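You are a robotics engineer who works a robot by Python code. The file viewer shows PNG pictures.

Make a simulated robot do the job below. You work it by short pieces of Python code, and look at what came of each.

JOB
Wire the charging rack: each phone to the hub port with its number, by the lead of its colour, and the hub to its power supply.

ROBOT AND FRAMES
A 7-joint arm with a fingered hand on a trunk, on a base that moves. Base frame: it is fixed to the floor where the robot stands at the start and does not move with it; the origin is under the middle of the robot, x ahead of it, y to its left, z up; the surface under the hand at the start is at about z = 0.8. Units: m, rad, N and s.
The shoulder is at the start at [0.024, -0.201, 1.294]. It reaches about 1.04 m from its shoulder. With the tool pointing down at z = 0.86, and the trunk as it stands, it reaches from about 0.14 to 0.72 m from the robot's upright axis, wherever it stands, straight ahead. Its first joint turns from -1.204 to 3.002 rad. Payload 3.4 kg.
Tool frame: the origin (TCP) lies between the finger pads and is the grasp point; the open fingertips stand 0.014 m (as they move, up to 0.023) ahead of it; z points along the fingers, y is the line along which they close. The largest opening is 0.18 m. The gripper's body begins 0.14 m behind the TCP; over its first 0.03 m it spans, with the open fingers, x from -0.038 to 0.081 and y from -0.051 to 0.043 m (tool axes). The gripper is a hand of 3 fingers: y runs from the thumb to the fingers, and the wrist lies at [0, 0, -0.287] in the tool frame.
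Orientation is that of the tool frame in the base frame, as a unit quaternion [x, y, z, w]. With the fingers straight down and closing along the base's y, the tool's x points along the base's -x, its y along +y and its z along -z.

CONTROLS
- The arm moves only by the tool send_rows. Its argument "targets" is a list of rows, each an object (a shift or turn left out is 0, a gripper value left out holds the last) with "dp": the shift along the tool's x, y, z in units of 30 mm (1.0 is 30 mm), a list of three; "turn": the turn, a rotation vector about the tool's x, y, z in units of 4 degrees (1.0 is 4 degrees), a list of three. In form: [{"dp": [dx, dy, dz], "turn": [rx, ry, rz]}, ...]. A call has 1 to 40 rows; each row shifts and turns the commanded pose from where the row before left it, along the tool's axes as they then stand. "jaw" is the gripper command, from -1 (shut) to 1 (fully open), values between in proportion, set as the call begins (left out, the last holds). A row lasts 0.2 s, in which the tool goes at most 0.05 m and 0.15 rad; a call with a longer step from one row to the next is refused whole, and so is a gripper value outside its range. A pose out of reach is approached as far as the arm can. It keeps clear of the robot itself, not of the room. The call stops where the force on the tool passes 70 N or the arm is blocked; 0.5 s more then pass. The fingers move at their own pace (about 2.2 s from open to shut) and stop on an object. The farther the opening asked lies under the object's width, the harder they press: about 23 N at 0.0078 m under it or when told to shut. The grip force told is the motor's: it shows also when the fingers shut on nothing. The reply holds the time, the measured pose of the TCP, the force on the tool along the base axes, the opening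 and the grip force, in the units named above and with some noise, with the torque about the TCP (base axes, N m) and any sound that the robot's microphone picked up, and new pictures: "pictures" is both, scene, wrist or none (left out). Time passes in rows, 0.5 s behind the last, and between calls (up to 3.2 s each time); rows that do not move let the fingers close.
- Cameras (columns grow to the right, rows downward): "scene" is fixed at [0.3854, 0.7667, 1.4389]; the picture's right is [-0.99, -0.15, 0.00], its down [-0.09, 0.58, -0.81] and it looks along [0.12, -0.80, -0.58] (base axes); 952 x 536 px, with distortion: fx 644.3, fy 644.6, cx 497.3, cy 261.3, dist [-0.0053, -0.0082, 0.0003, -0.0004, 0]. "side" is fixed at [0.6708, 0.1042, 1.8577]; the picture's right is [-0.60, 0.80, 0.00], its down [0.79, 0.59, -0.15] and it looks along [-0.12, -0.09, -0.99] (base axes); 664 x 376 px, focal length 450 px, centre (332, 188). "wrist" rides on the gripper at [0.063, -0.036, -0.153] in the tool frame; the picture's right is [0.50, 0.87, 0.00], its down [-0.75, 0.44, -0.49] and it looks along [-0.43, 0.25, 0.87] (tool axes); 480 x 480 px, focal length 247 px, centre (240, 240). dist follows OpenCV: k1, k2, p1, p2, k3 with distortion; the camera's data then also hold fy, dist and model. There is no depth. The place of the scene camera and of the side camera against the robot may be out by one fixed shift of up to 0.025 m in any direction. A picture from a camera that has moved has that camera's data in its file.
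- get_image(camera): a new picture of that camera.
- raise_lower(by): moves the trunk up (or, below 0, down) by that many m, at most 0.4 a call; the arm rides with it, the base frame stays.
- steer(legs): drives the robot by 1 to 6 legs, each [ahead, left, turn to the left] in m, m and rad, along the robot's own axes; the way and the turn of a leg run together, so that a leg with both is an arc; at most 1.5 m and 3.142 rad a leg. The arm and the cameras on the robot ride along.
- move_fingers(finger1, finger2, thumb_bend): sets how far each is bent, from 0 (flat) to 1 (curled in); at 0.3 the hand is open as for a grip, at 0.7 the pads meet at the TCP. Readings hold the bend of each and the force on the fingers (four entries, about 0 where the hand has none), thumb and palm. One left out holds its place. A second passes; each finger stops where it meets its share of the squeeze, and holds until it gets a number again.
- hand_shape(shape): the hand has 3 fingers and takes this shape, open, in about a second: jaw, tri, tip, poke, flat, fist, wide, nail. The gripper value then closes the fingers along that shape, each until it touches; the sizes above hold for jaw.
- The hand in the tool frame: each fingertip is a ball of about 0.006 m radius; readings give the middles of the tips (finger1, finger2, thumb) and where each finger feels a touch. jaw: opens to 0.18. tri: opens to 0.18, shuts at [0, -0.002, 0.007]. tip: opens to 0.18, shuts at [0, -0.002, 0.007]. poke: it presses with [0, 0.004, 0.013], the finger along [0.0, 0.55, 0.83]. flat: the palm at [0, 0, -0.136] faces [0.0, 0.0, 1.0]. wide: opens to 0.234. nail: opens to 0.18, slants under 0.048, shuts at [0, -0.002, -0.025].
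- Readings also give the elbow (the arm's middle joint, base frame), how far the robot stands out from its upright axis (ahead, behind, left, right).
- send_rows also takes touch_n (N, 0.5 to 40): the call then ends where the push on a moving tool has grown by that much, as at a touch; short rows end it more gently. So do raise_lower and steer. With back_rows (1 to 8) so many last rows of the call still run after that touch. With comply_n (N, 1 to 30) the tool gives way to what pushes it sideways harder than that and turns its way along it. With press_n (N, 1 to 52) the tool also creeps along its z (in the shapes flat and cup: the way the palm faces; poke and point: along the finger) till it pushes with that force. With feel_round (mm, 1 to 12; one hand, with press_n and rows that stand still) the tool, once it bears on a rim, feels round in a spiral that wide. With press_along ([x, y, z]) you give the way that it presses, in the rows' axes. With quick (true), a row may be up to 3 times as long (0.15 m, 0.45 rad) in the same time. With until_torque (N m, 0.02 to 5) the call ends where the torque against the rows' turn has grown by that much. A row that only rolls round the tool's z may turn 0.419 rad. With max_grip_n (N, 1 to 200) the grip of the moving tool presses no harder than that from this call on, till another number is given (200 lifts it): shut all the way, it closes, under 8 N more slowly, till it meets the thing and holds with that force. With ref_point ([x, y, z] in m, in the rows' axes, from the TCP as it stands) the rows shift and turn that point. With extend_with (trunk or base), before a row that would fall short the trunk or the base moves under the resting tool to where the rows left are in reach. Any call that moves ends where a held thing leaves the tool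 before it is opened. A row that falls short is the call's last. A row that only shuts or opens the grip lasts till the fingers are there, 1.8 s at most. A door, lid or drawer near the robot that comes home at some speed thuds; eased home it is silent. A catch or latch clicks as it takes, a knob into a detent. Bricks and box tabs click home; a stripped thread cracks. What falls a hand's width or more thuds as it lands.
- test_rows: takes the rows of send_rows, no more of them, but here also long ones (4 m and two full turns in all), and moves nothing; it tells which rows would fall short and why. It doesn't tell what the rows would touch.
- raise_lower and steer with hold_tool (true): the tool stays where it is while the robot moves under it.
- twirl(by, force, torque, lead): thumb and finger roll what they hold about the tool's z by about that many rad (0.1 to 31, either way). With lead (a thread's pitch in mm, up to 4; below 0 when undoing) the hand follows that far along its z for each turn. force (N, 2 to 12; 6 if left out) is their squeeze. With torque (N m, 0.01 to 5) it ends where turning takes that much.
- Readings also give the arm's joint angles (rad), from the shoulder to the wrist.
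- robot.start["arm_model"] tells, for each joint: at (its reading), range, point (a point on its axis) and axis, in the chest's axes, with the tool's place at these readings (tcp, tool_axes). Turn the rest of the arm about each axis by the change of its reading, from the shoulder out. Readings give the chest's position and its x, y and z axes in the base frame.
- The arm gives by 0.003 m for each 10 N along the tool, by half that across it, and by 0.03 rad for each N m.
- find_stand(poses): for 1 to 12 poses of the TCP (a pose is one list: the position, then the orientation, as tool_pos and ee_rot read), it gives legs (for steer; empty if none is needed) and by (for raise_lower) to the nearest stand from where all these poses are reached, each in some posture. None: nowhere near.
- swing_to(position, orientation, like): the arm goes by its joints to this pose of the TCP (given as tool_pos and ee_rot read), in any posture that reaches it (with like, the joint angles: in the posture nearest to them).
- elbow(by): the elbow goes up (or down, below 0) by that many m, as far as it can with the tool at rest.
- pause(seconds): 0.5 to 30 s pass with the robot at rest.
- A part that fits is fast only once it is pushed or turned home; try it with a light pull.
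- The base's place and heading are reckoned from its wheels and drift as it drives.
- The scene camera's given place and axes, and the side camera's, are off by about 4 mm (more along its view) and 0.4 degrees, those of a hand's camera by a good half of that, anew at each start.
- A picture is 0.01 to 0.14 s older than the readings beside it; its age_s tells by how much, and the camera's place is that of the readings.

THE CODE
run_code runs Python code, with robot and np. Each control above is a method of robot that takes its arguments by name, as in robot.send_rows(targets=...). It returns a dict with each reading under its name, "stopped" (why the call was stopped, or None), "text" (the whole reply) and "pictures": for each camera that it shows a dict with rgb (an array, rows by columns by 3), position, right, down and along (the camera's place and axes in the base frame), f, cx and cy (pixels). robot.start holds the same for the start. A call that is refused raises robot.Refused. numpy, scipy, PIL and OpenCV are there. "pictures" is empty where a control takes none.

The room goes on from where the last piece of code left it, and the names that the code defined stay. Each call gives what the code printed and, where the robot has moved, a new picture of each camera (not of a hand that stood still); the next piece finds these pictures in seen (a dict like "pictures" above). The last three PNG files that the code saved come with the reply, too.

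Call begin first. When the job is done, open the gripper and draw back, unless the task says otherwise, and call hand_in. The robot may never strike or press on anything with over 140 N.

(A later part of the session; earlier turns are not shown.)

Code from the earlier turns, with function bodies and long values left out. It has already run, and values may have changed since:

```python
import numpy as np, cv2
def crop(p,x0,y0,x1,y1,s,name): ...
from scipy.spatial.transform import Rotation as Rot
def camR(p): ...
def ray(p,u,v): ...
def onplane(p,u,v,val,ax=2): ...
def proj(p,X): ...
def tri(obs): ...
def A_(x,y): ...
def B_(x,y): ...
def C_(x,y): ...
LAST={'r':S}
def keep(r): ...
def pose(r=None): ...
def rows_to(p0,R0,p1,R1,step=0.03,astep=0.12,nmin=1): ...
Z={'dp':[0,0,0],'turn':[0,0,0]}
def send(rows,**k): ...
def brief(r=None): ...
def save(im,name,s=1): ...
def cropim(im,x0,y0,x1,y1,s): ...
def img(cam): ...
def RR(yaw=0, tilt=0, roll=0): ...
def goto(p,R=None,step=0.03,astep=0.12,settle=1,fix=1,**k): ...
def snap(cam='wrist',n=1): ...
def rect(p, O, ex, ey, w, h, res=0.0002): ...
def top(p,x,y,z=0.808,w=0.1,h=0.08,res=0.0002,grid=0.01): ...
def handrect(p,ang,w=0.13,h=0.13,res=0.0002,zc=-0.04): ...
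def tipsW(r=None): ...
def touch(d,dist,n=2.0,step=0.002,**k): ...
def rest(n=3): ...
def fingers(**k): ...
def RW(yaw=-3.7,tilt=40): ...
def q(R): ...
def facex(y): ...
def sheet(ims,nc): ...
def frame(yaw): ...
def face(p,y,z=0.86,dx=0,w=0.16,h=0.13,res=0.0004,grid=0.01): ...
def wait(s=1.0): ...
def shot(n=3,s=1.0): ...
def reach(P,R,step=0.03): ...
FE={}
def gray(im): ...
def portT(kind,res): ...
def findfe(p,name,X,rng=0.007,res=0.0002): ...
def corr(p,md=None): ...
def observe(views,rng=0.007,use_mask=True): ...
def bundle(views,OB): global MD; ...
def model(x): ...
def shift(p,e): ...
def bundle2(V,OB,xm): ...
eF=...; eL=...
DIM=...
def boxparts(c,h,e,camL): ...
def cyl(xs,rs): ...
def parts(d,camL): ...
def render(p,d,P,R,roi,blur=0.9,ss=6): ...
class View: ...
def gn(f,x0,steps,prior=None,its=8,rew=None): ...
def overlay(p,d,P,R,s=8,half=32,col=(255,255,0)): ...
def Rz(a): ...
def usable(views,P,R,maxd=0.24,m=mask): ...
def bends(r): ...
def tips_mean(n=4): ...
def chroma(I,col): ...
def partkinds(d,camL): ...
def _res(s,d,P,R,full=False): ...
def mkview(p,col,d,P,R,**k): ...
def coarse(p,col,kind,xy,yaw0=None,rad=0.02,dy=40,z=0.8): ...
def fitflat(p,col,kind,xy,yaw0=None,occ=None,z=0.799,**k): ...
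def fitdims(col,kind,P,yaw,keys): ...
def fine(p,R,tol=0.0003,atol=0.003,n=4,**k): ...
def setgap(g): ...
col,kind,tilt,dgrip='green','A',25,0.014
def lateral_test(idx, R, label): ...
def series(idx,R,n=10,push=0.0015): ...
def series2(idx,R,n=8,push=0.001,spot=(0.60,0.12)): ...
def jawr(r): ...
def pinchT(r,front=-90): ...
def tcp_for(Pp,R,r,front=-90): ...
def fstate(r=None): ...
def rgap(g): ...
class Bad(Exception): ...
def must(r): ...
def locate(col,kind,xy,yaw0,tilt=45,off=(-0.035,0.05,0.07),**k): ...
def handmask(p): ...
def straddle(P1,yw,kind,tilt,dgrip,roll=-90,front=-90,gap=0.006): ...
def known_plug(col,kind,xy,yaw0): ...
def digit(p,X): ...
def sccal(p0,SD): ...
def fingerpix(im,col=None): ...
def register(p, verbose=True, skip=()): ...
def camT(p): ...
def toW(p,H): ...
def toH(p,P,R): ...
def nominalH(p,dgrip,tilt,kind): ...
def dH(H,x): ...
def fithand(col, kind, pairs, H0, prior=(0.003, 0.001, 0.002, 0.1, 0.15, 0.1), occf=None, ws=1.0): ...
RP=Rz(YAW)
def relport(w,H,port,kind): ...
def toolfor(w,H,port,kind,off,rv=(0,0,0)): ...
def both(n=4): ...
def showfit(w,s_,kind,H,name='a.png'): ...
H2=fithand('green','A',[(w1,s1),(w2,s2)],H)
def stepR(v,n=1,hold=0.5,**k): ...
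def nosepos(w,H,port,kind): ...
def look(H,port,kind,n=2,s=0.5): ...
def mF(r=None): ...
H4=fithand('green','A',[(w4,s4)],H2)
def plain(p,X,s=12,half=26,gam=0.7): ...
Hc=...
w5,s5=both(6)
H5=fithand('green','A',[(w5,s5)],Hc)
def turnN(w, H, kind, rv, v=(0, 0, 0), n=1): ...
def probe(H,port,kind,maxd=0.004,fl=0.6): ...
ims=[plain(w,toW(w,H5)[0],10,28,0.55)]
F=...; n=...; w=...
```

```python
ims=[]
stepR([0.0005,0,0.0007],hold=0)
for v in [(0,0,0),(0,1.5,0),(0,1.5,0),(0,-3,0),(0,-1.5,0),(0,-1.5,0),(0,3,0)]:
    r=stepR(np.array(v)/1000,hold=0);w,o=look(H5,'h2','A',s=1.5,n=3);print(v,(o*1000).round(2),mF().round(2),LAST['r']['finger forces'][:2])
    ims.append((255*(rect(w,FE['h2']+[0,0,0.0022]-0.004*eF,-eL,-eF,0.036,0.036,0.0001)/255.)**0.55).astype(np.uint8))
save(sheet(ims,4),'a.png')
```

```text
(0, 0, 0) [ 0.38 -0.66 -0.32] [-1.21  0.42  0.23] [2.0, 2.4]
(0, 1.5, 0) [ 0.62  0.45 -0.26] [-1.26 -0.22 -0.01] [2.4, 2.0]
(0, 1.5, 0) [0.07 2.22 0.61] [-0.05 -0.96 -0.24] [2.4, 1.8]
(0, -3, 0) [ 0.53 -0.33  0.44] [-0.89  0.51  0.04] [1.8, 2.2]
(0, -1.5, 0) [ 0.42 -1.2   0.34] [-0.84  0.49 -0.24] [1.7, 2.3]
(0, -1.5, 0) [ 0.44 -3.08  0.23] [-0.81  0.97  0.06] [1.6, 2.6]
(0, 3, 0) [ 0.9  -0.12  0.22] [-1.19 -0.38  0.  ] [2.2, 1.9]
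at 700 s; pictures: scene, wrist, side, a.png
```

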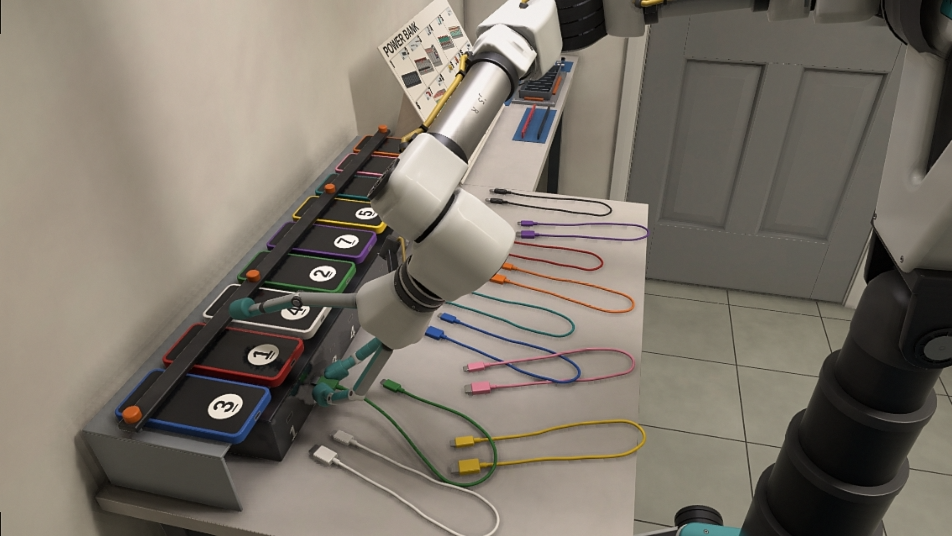

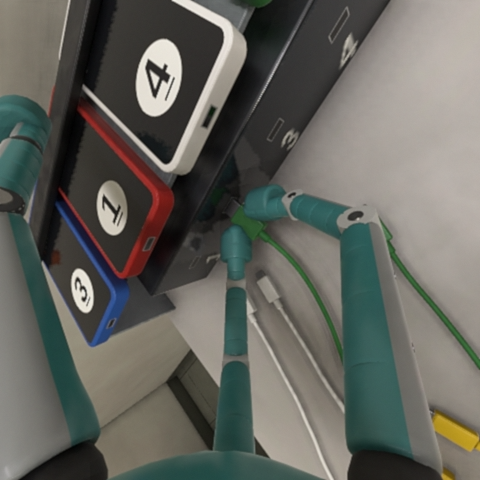

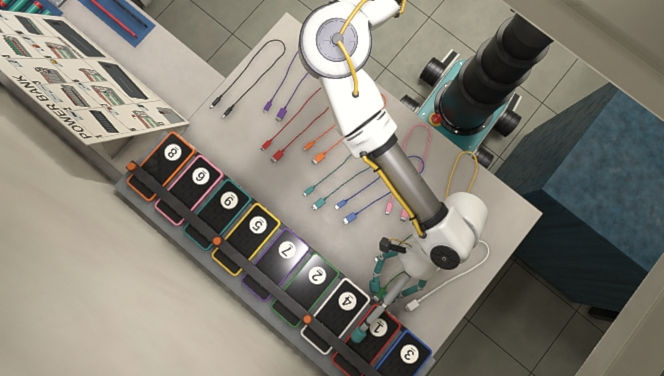

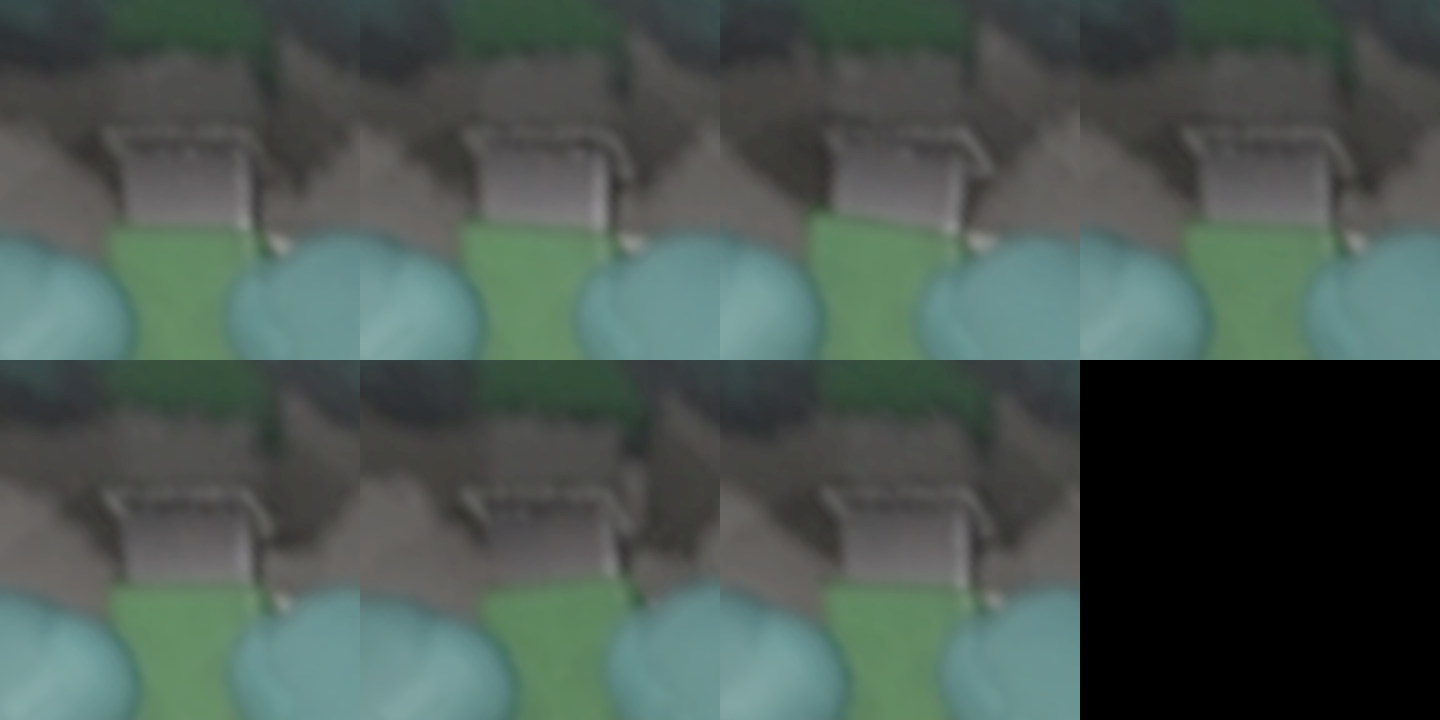

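```python
ims=[]
def porttop(w,port,hz=0.0022): return (255*(rect(w,FE[port]+[0,0,hz]-0.004*eF,-eL,-eF,0.036,0.036,0.0001)/255.)**0.55).astype(np.uint8)
for v in [(-1.5,0,0),(-1.5,0,0),(-2,0,0),(0,1.8,0),(3,0,0),(1,0,0),(1,0,0),(-5,0,0),(0,1.4,0),(3,0,0),(1,0,0),(1,0,0),(-6,0,0)]:
    r=stepR(np.array(v)/1000,hold=0);w,o=look(H5,'h2','A',s=1.2,n=2);print(v,(o*1000).round(2),mF().round(2),LAST['r']['finger forces'][:2])
    ims.append(cv2.resize(porttop(w,'h2'),(280,280)))
save(sheet(ims,5),'a.png')
```

```text
(-1.5, 0, 0) [-0.14 -0.37  0.02] [ 0.18  0.22 -0.14] [1.8, 1.8]
(-1.5, 0, 0) [-1.73  0.47 -0.11] [-0.01  0.22 -0.18] [1.8, 1.7]
(-2, 0, 0) [-3.82  0.03 -0.25] [ 0.06  0.15 -0.24] [1.8, 1.8]
(0, 1.8, 0) [-4.34  2.06 -0.47] [0.2  0.06 0.06] [1.9, 1.8]
(3, 0, 0) [-0.96  2.55 -0.58] [-0.3   0.06 -0.17] [1.8, 1.9]
(1, 0, 0) [-0.41  2.67 -0.57] [-0.96 -0.24  0.  ] [2.1, 1.8]
(1, 0, 0) [ 0.2   1.88 -0.52] [-1.34 -0.07  0.24] [2.0, 2.1]
(-5, 0, 0) [-3.6   2.36 -0.59] [ 0.1  -0.06 -0.1 ] [1.9, 1.9]
(0, 1.4, 0) [-3.97  3.37  0.29] [ 0.08 -0.18 -0.08] [1.8, 2.0]
(3, 0, 0) [-0.84  3.38  0.93] [0.02 0.04 0.01] [1.8, 1.9]
(1, 0, 0) [-0.31  3.52  0.96] [-1.09 -0.19 -0.2 ] [2.1, 1.8]
(1, 0, 0) [0.07 3.65 1.03] [-1.56 -0.44 -0.08] [2.3, 2.1]
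(-6, 0, 0) [-4.68  3.89  0.97] [ 0.06  0.18 -0.05] [1.8, 1.9]
at 722 s; pictures: scene, wrist, side, a.png
```

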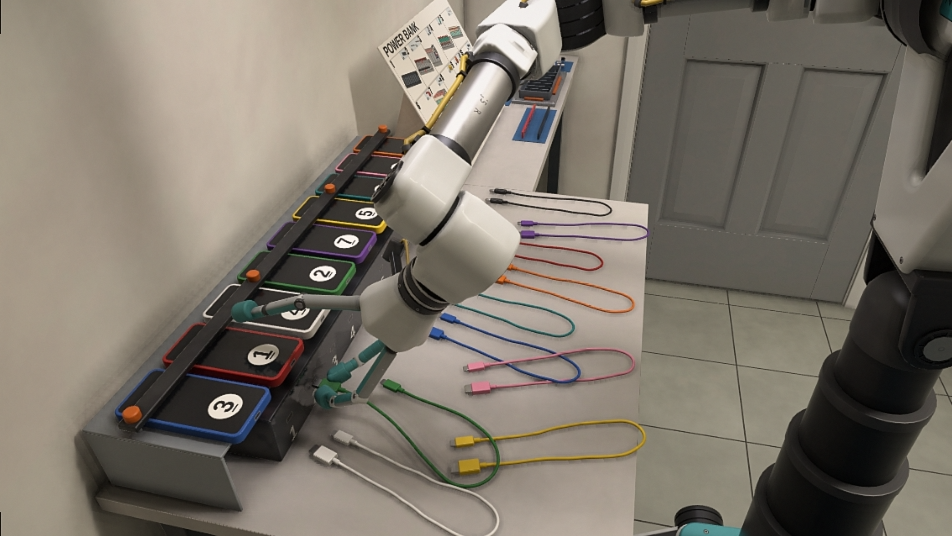

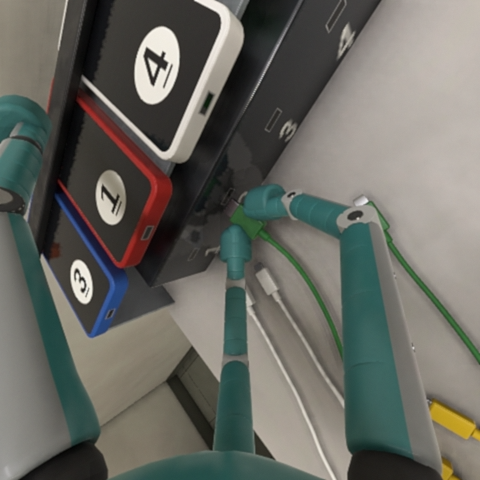

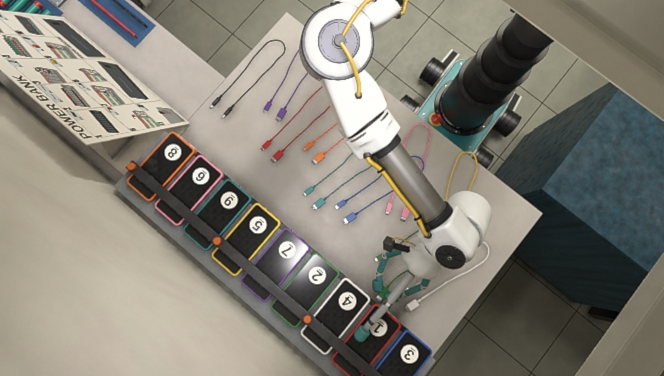

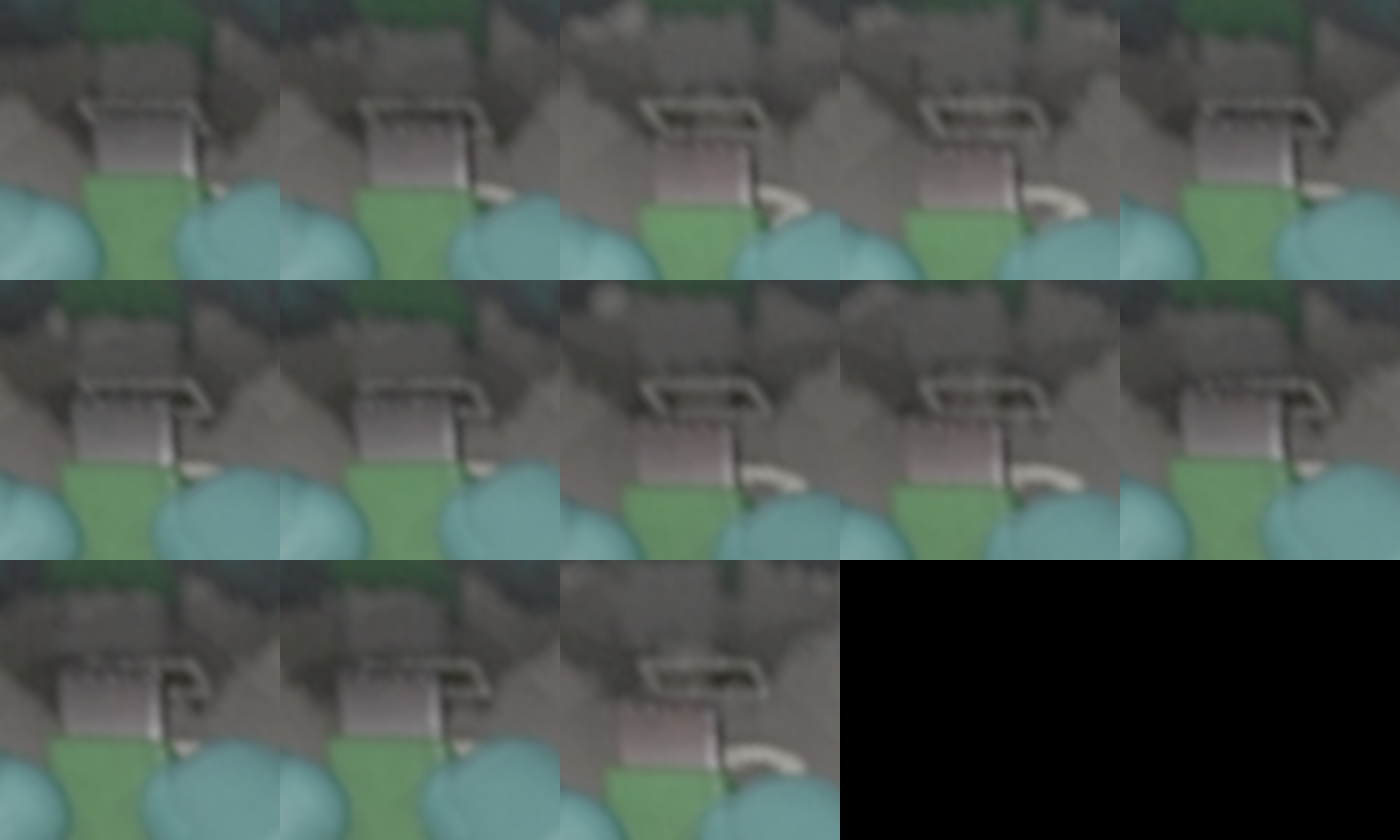

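```python
w=corr(shot());P,R=toW(w,H5);Pt,Rt=pose()
def moveplug(w,H,Pd,Rd,**k):
    P,R=toW(w,H);dR=Rd*R.inv();Pt,Rt=w['tool'];return goto(np.array(Pd)+dR.apply(Pt-P),dR*Rt,fix=0,**k)
must(moveplug(w,H5,[0.645,0.222,0.816],Rz(np.radians(-15)),step=0.008,astep=0.04))
r=touch([0,0,-1],0.016,n=1.5,step=0.0015);fstate()
fingers(finger1=0.64,finger2=0.64);fingers(finger1=0.63,finger2=0.63)
P,R=pose();goto(P+[-0.01,0,0.07],R,fix=0,step=0.015)
send([Z]*8,jaw=jawr(0.021),max_grip_n=6)
P1,y1,rms,hid,p=locate(col,kind,[0.633,0.225],-15)
def straddle(P1,yw,kind,tilt,dgrip,roll=-90,front=-90,gap=0.006):
    d=DIM[kind];r0=rgap(d['W']);R=RR(np.degrees(yw),tilt,roll);G=P1+Rz(yw).apply([-dgrip,0,0]);G[2]=0.808
    ok,tx=reach(tcp_for(G,R,r0,front),R)
    if not ok: raise Bad(tx)
    must(goto(tcp_for(G+[0,0,0.03],R,r0,front),R,fix=0,step=0.015,jaw=jawr(rgap(d['W']+gap))))
    must(goto(tcp_for(G+[0,0,0.016],R,r0,front),R,fix=0,step=0.006))
    # look at the plug once more, between the tips, and centre on it
    p=corr(shot(2,0.7));P2,y2,rms=fitflat(p,CUR[0],kind,P1[:2]+Rz(yw).apply([-d['L']/2,0,0])[:2],np.degrees(yw),occ=handmask(p),rad=0.006,dy=4)
    T=tipsW();c=(T[0]+T[1])/2;e=Rz(-yw).apply(P2+Rz(y2).apply([-dgrip,0,0])-c);e[0]-=0.5*(rgap(d['W']+gap)-r0)*np.cos(np.radians(tilt));e[2]=0
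    print('recheck',(e*1000).round(1),round(np.degrees(y2-yw),1),round(rms,1))
    if np.abs(e).max()<0.004 and abs(y2-yw)<0.09:
        Pn,Rn=pose();send(rows_to(Pn,Rn,Pn+Rz(yw).apply(e),Rn))
    r=touch([0,0,-1],0.024,n=2.0,step=0.0015);T=tipsW();print('down',r['stopped'] is not None,T[:,2])
    if T[:,2].min()>0.8105: raise Bad('touched high')
    return R
CUR=['green']
if rms>5 or hid: raise Bad('fit')
R=straddle(P1,y1,kind,45,0.018,gap=0.005);fstate()
stepR([0,0,-0.0025],hold=0.7);fstate()
send([Z]*2,jaw=-1,max_grip_n=6);fstate();wait(1);fstate();print(LAST['r'].get('touch'))
fingers(thumb_bend=0.55);fstate()
send([Z],max_grip_n=16);fingers(thumb_bend=0.53);fstate();wait(1);fstate();print(LAST['r'].get('touch'))
save(cropim(shot()['rgb'],170,160,290,280,6),'a.png')
```

```text
tips [[10.9, 5.5, 5.8], [-10.2, 4.9, 6.2], [0.4, -124.0, -6.3]] f 1.7 1.8 6.1 g 4.4 w 0.1153 F [3.0, -1.1, 6.0] z 0.8252
located green A [0.6454 0.2169 0.8025] -27.0 rms 2.5 hidden corners 0
recheck [-0.9  0.2  0. ] 0.9 5.3
down True [0.8073 0.8071 0.8267]
tips [[15.5, 7.8, 8.1], [-14.1, 9.3, 7.0], [0.1, -18.9, 7.5]] f 0.7 0.8 0.0 g 0.0 w 0.0231 F [0.4, -0.1, 1.6] z 0.8186
tips [[15.5, 7.8, 8.1], [-15.1, 8.3, 6.7], [0.1, -18.9, 7.5]] f 3.0 3.6 0.0 g 0.0 w 0.0219 F [-1.5, 0.28, 6.21] z 0.8188
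tips [[13.2, 4.2, 7.0], [-12.4, 4.1, 6.7], [-0.3, -1.4, 5.2]] f 5.9 6.1 1.9 g 5.9 w 0.0072 F [-0.65, 0.14, 1.97] z 0.8159
tips [[11.0, 5.6, 6.8], [-12.4, 4.1, 6.7], [-0.3, -1.4, 5.2]] f 6.1 6.1 1.4 g 6.4 w 0.0064 F [-0.23, 0.01, -0.04] z 0.8159
[[0.0087, 0.0051, 0.0074], [-0.0083, 0.0036, 0.0074], [0.0, 0.0021, 0.0093]]
tips [[12.8, 3.9, 6.6], [-12.4, 4.1, 6.7], [0.4, -10.0, 4.5]] f 3.3 3.3 0.0 g 3.3 w 0.0039 F [0.07, -0.22, 0.07] z 0.8158
tips [[12.8, 3.9, 6.6], [-12.4, 4.1, 6.7], [-0.3, -43.8, 7.3]] f 3.3 3.4 0.0 g 3.5 w 0.0351 F [0.04, 0.02, -0.27] z 0.8158
tips [[12.8, 3.9, 6.6], [-12.4, 4.1, 6.7], [-0.3, -43.8, 7.3]] f 3.5 3.2 0.0 g 3.5 w 0.0351 F [0.19, -0.13, 0.04] z 0.8158
[[0.0083, 0.0043, 0.0062], [-0.0086, 0.0044, 0.0074], None]
at 752 s; pictures: scene, wrist, side, a.png
```

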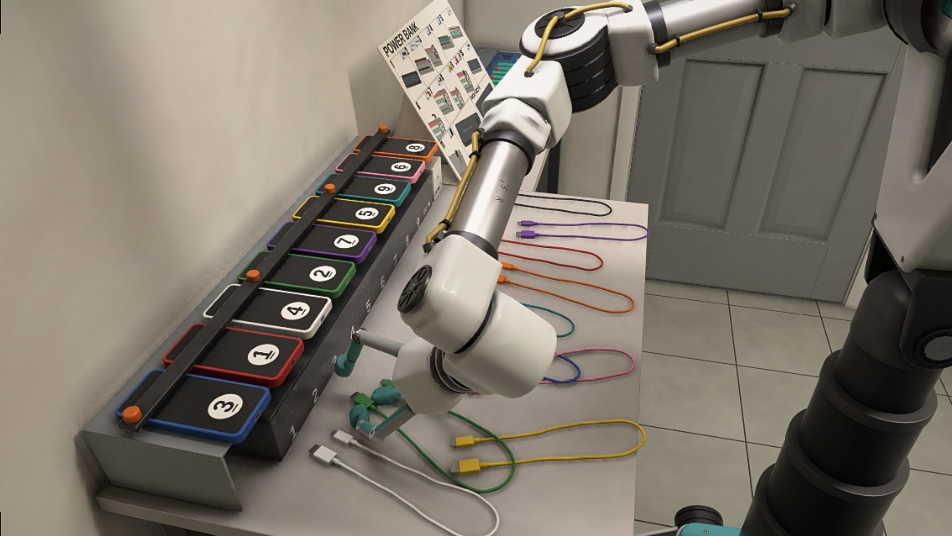

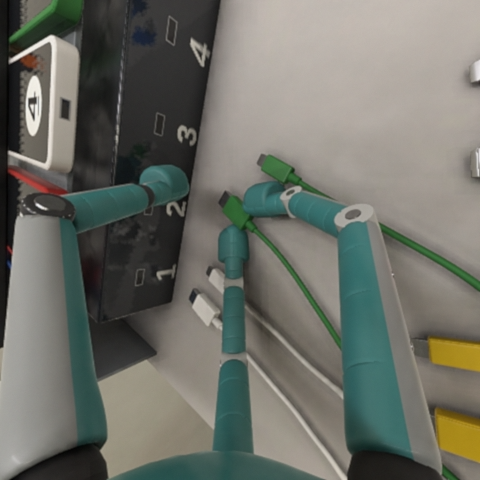

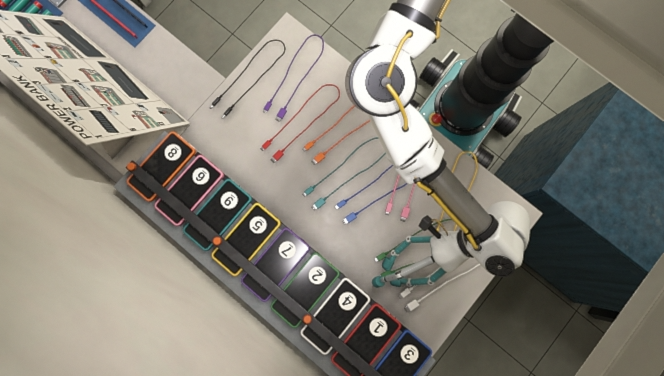

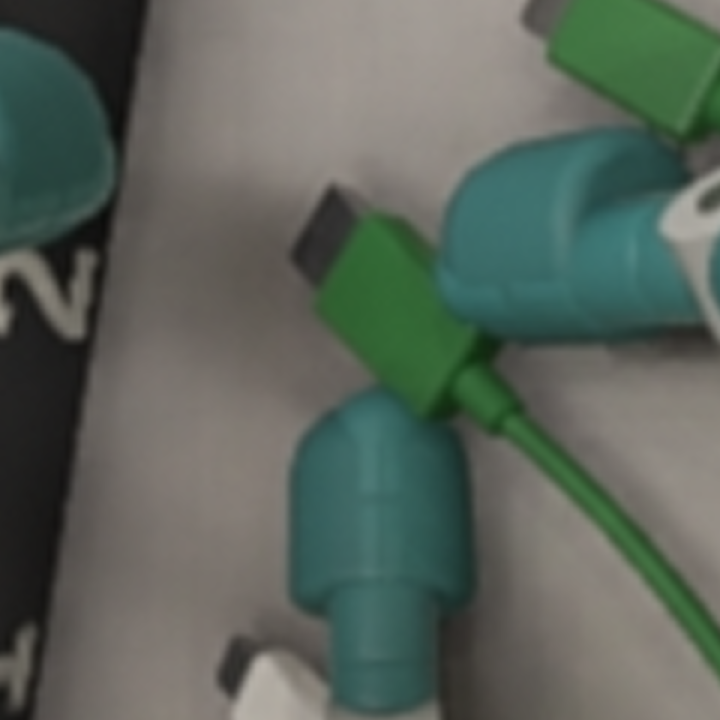

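```python
ims=[]
fingers(finger1=0.75,finger2=0.75);fstate();ims.append(cropim(shot(2,0.5)['rgb'],190,170,280,260,5));fstate();print(LAST['r'].get('touch'))
fingers(thumb_bend=0.50);fstate();wait(1);fstate();ims.append(cropim(shot(2,0.5)['rgb'],190,170,280,260,5))
save(np.hstack(ims),'a.png')
```

```text
tips [[12.0, 4.3, 6.2], [-11.8, 2.7, 7.1], [-0.3, -43.8, 7.3]] f 6.6 6.7 0.1 g 6.8 w 0.034 F [0.01, -0.02, 0.06] z 0.8158
tips [[12.0, 4.3, 6.2], [-11.8, 2.7, 7.1], [-0.3, -43.8, 7.3]] f 6.7 6.8 0.0 g 6.3 w 0.034 F [-0.12, -0.21, -0.21] z 0.8158
[[0.0083, 0.0033, 0.0059], [-0.0084, 0.0031, 0.0067], None]
tips [[12.0, 4.3, 6.2], [-11.8, 2.7, 7.1], [0.3, -50.7, 6.7]] f 6.7 6.8 0.0 g 6.4 w 0.0406 F [-0.07, -0.01, 0.01] z 0.8158
tips [[12.0, 4.3, 6.2], [-11.8, 2.7, 7.1], [0.3, -50.7, 6.7]] f 6.6 6.6 0.0 g 7.1 w 0.0406 F [-0.01, 0.03, 0.02] z 0.8158
at 755 s; pictures: scene, wrist, side, a.png
```

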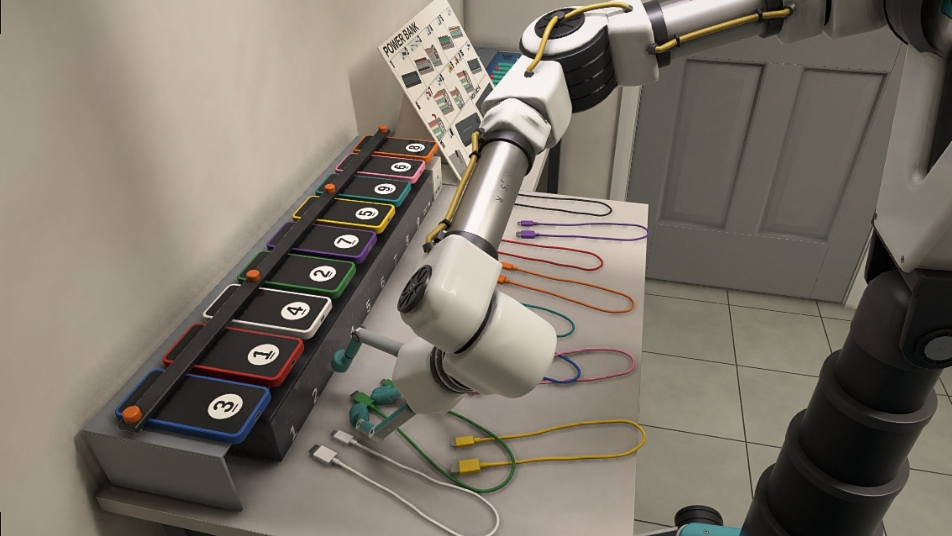

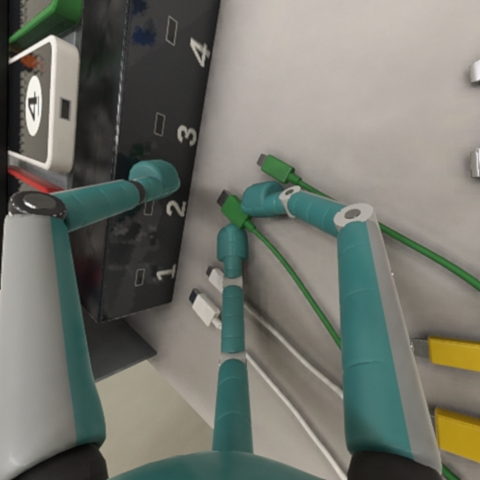

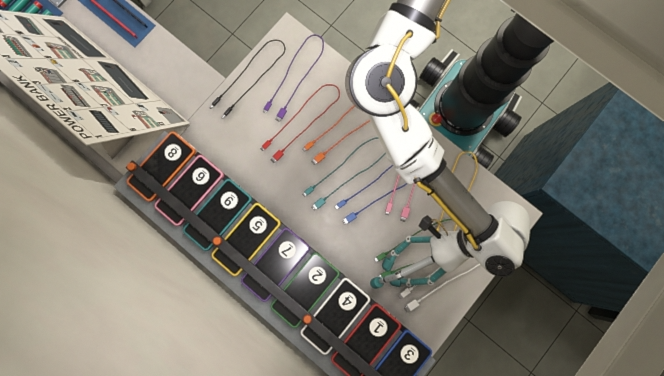

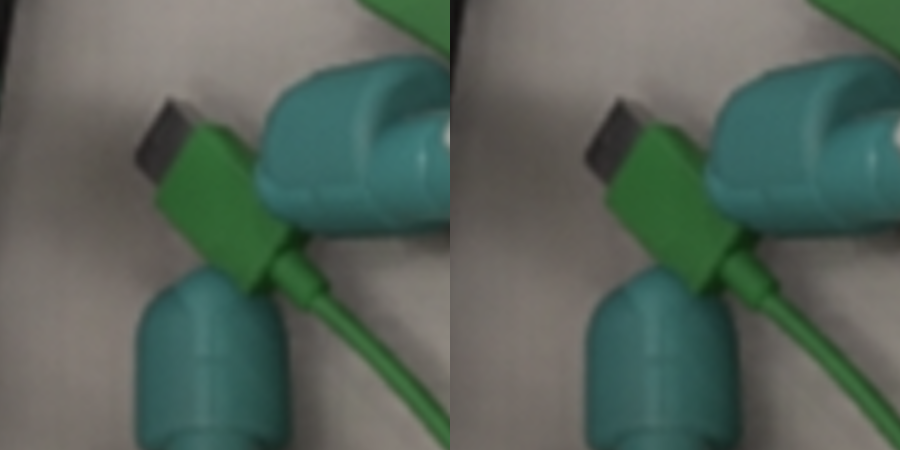

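```python
send([Z],max_grip_n=24);fingers(finger1=0.78,finger2=0.78);fstate();wait(0.5);fstate();print(LAST['r'].get('touch'))
fingers(thumb_bend=0.48);fstate()
P,R=pose();must(goto(P+[0,0,0.06],R,fix=0,step=0.01));fstate()
for i in range(3): fingers(thumb_bend=0.1)
wait(1);fstate()
w=corr(shot());H=nominalH(w,0.018,45,'A')
must(goto(*toolfor(w,H,'h2','A',[-0.045,0,0.003]),step=0.01,astep=0.05,fix=0));fstate()
w1,s1=both();H0=nominalH(w1,0.018,45,'A')
H=fithand('green','A',[(w1,s1)],H0);relport(w1,H,'h2','A');showfit(w1,s1,'A',H)
```

```text
tips [[11.6, 0.4, 6.0], [-10.9, -0.5, 7.1], [0.3, -50.7, 6.7]] f 9.3 9.3 0.1 g 9.2 w 0.0385 F [0.01, 0.18, -0.3] z 0.8158
tips [[11.6, 0.4, 6.0], [-10.9, -0.5, 7.1], [0.3, -50.7, 6.7]] f 9.3 9.2 0.0 g 9.5 w 0.0385 F [0.03, 0.18, 0.18] z 0.8158
[[0.0088, 0.0011, 0.0061], [-0.0076, 0.0008, 0.0061], None]
tips [[11.6, 0.4, 6.0], [-10.9, -0.5, 7.1], [-0.6, -55.5, 7.2]] f 9.3 9.3 0.1 g 9.3 w 0.0433 F [0.04, 0.11, 0.11] z 0.8158
tips [[12.3, 1.5, 6.3], [-10.9, -0.5, 7.1], [-0.6, -55.5, 7.2]] f 9.3 9.3 0.0 g 9.4 w 0.0433 F [0.9, 0.8, -0.8] z 0.8767
tips [[12.3, 1.5, 6.3], [-10.9, -0.5, 7.1], [0.5, -124.8, -6.6]] f 9.3 9.3 0.0 g 9.5 w 0.1121 F [-0.07, -0.06, -0.09] z 0.8768
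tips [[12.3, 1.5, 6.3], [-10.9, -0.5, 7.1], [0.5, -124.8, -6.6]] f 9.3 9.2 0.1 g 9.4 w 0.1122 F [-0.1, -0.3, -0.1] z 0.8514
reg ['h1', 'h2', 'h3', 'pblue', 'pred', 'Lred', 'pwhite', 'Lwhite'] shift mm [1.9 0.2 0.3] res px 0.13
in hand: d(f,l,u) mm [-0.8 -1.2  0.5] roll,pitch,yaw [ 1.3 -2.9 -2.7] +- [0.16 0.15 0.22] [1.8 0.6 0.4] rms 5.5
nose to h2 (f,l,u) mm [-43.53   1.62   4.69] roll,pitch,yaw [ 1.4 -2.8 -2.7]
at 768 s; pictures: scene, wrist, side, a.png
```

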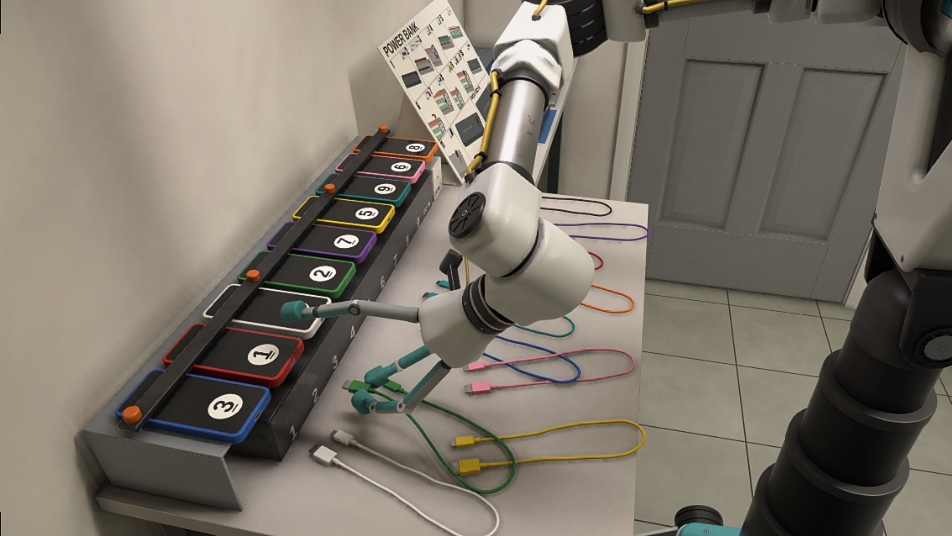

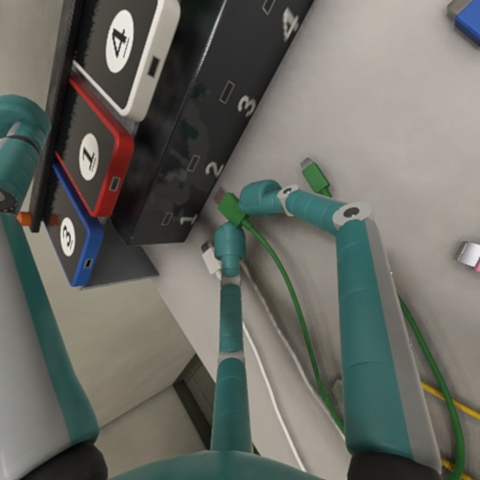

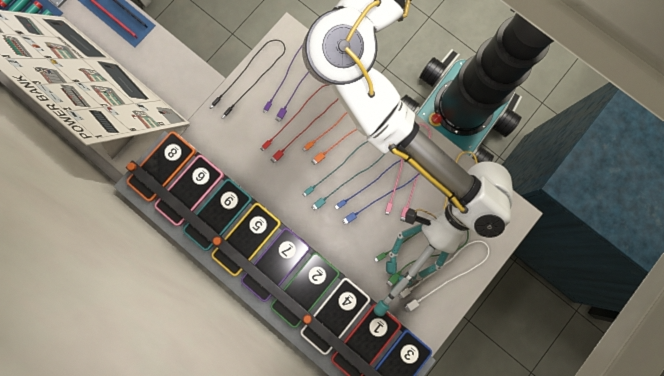

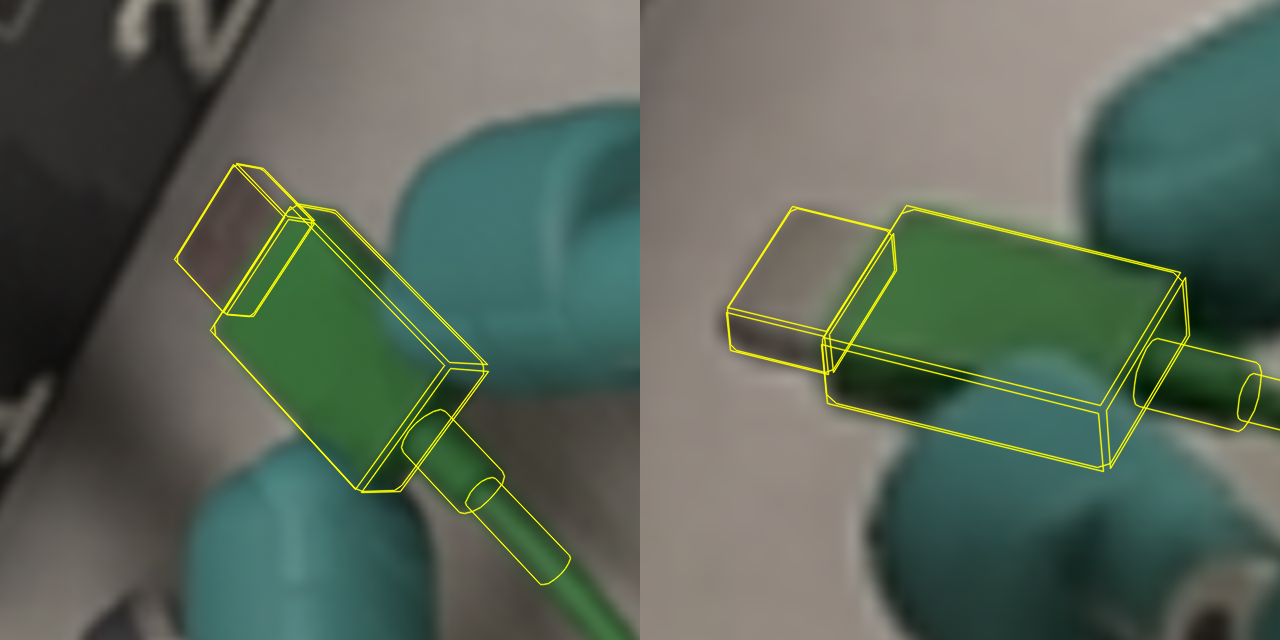

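```python
def align(w,H,port,kind,f,rv=(0,0,0),du=0,n=2):
    must(goto(*toolfor(w,H,port,kind,[f,0,du],rv),step=0.006,astep=0.03,fix=0))
    for i in range(n):
        w,o=look(H,port,kind);e=np.array([f,0,du])-o
        if np.abs(e[1:]).max()<0.0004: break
        stepR(e*[0.7,0.8,0.8],hold=0)
    else: w,o=look(H,port,kind)
    print('aligned',(o*1000).round(2));return w
KNOWN=set(LAST['r'].keys())|{'mean force','touch','joints allow a turn about the tool\'s z of'}
def extra(r): return {k:v for k,v in r.items() if k not in KNOWN}
w=align(w1,H,'h2','A',-0.012);w2,s2=both();H=fithand('green','A',[(w1,s1),(w2,s2)],H);relport(w2,H,'h2','A')
w=align(w2,H,'h2','A',-0.003);F0=mF(wait(1));ims=[]
for i in range(12):
    r=stepR([0.001,0,0],hold=0);ex=extra(r);w,o=look(H,'h2','A',s=0.8);F=mF()-F0;T=np.array(LAST['r']['fingertips'])[:2].mean(0)
    print((o*1000).round(1),F.round(1),(T*1000).round(1),LAST['r']['finger forces'][:2],ex,extra(LAST['r']),r['stopped'])
    ims.append(cv2.resize(porttop(w,'h2'),(280,280)))
    if F[0]<-7.5 or r['stopped']: break
save(sheet(ims,6),'a.png')
```

```text
aligned [-11.74   0.21   0.12]
reg ['h1', 'h2', 'h3', 'pblue', 'Lblue', 'pred', 'Lred', 'pwhite', 'Lwhite'] shift mm [0.  0.9 0.9] res px 0.44
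in hand: d(f,l,u) mm [ 0.1 -0.1  0. ] roll,pitch,yaw [ 0.  -0.2 -0.2] +- [0.1  0.1  0.15] [1.3 0.4 0.3] rms 4.8
nose to h2 (f,l,u) mm [-11.67   0.06   0.17] roll,pitch,yaw [-0.1 -0.6 -0.4]
aligned [-2.62 -0.34 -0.11]
[-2.6 -0.3 -0.1] [ 0.2 -0.1  0.2] [0.7 0.5 6.7] [9.3, 9.3] {} {} None
[-1.2 -0.8  0.5] [ 0.1 -0.  -0.1] [0.7 0.5 6.7] [9.2, 9.3] {} {} None
[-0.6 -0.5  0.3] [-0.3 -0.2  0.2] [0.7 0.5 6.7] [9.4, 9.3] {} {} None
[ 0.7 -0.9  0.5] [-2.1  0.3  0.4] [0.7 1.3 6.8] [9.3, 9.7] {} {} None
[ 0.8 -1.   0.5] [-2.5  0.4  0.3] [0.7 1.3 6.8] [9.5, 9.8] {} {} None
[ 1.7 -1.2 -0.2] [-3.1  0.6  0.6] [0.7 1.3 6.8] [9.4, 10.0] {} {} None
[ 2.2 -0.8  0. ] [-3.4  0.4  0.7] [0.7 1.3 6.8] [9.7, 10.2] {} {} None
[ 3.2 -1.   0.4] [-4.6  0.7  0.5] [0.7 1.3 6.8] [9.6, 10.2] {} {} None
[ 3.8 -0.9 -0.3] [-5.6  0.7  0.6] [0.1 2.2 6.4] [9.8, 10.4] {} {} None
[ 4.  -0.9 -0.1] [-6.2  0.4  0.9] [0.1 2.2 6.4] [9.9, 10.6] {} {} None
[ 4.9 -1.5 -0.6] [-6.3  1.   0.7] [0.1 2.2 6.4] [9.9, 10.6] {} {} None
[ 5.5 -1.3 -0.3] [-7.2  0.5  0.7] [0.3 2.9 6.5] [10.0, 10.7] {} {} None
at 792 s; pictures: scene, wrist, side, a.png
```

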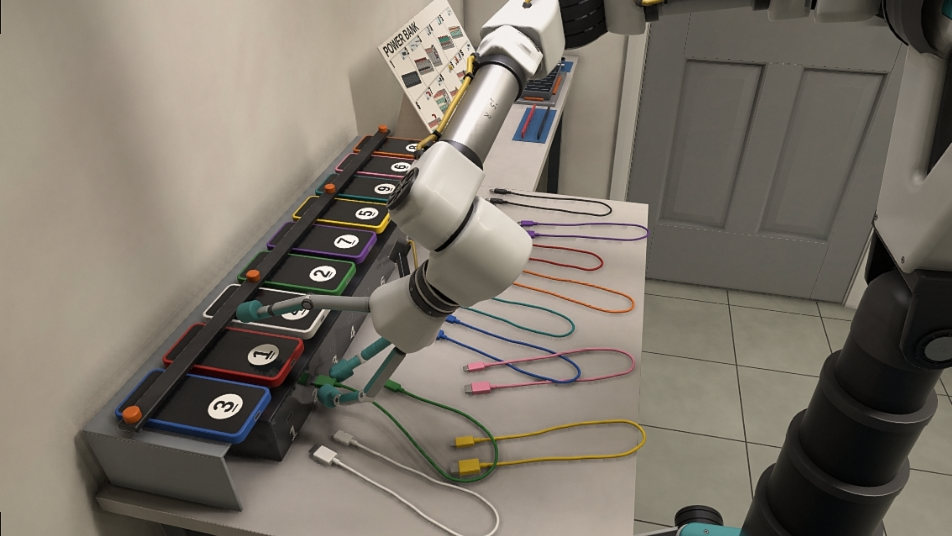

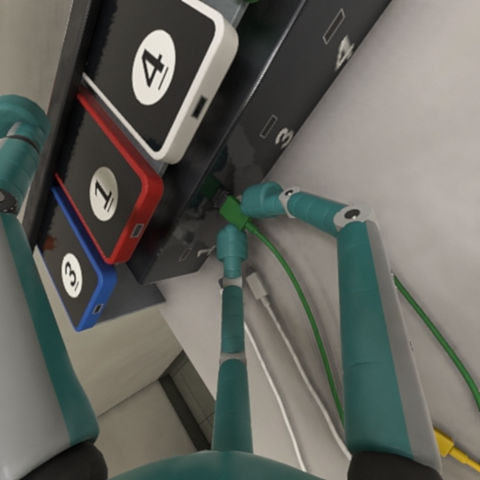

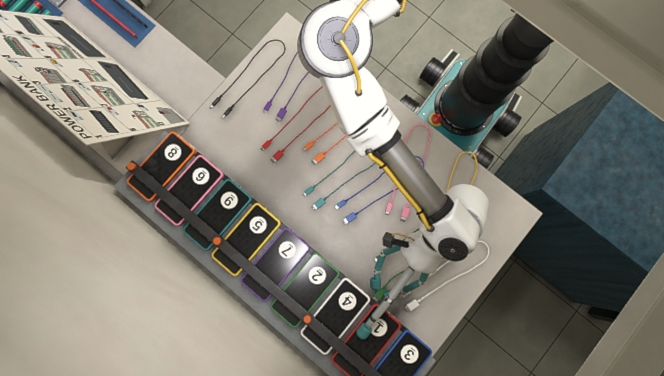

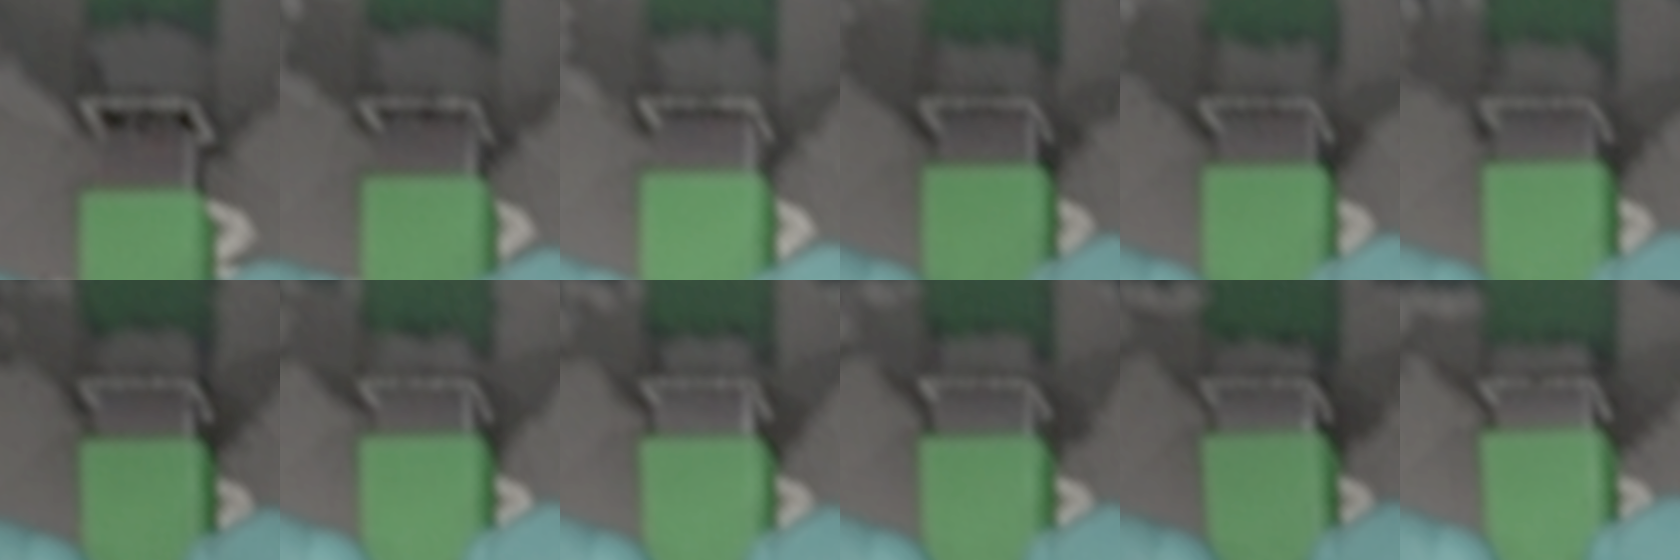

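```python
stepR([0,0.001,0.0007],hold=0);ims=[]
for i in range(8):
    r=stepR([0.001,0,0],hold=0);ex=extra(r);w,o=look(H,'h2','A',s=0.8);F=mF()-F0;T=np.array(LAST['r']['fingertips'])[:2].mean(0)
    print((o*1000).round(1),F.round(1),(T*1000).round(1),LAST['r']['finger forces'][:2],ex,extra(LAST['r']),r['stopped'])
    ims.append(cv2.resize(porttop(w,'h2'),(280,280)))
    if F[0]<-11 or r['stopped'] or F[0]>-5 or min(LAST['r']['finger forces'][:2])<7: break
save(sheet(ims,4),'a.png')
w4,s4=both();H4=fithand('green','A',[(w4,s4)],dH(H,np.array([-0.004,0,-0.001,0,0,0])));relport(w4,H4,'h2','A');showfit(w4,s4,'A',H4,'b.png')
```

```text
[ 6.1 -0.4  0.2] [-7.4 -0.2  1.2] [0.1 3.8 6.9] [10.6, 10.4] {} {} None
[ 6.4 -0.2  0.4] [-7.8 -0.1  1.5] [0.1 3.8 6.9] [10.8, 10.5] {} {} None
[ 7.3  0.1 -0.4] [-9.4 -0.3  1.2] [0.4 4.4 6.7] [10.9, 10.5] {} {} None
[ 8.7 -0.2 -1.1] [-8.4 -0.1  1.1] [0.1 4.  6.6] [10.3, 10.4] {} {} None
[ 9.6  0.4 -0.5] [-7.7 -0.3  1.2] [0.3 4.2 6.8] [10.9, 10.2] {} {} None
[10.3  0.6 -0.3] [-9.2 -0.3  1.7] [-0.3  4.1  7. ] [11.0, 10.4] {} {} None
[11.1  0.7 -0. ] [-10.1  -0.1   1.6] [-0.3  4.1  7. ] [10.9, 10.5] {} {} None
[11.6  1.  -0.3] [-10.2  -0.5   2.1] [-0.3  4.1  7. ] [11.3, 10.1] {} {} None
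reg ['h1', 'h3', 'h4', 'pblue', 'Lblue', 'pred', 'pwhite', 'Lwhite'] shift mm [ 1.3  0.5 -0.2] res px 0.17
in hand: d(f,l,u) mm [-1.9 -0.4  1. ] roll,pitch,yaw [ 0.7 -6.3 -3.9] +- [0.16 0.15 0.27] [1.7 0.6 0.4] rms 3.3
nose to h2 (f,l,u) mm [ 5.6  -0.06  0.71] roll,pitch,yaw [ 0.5 -5.9 -3.7]
at 804 s; pictures: scene, wrist, side, a.png, b.png
```

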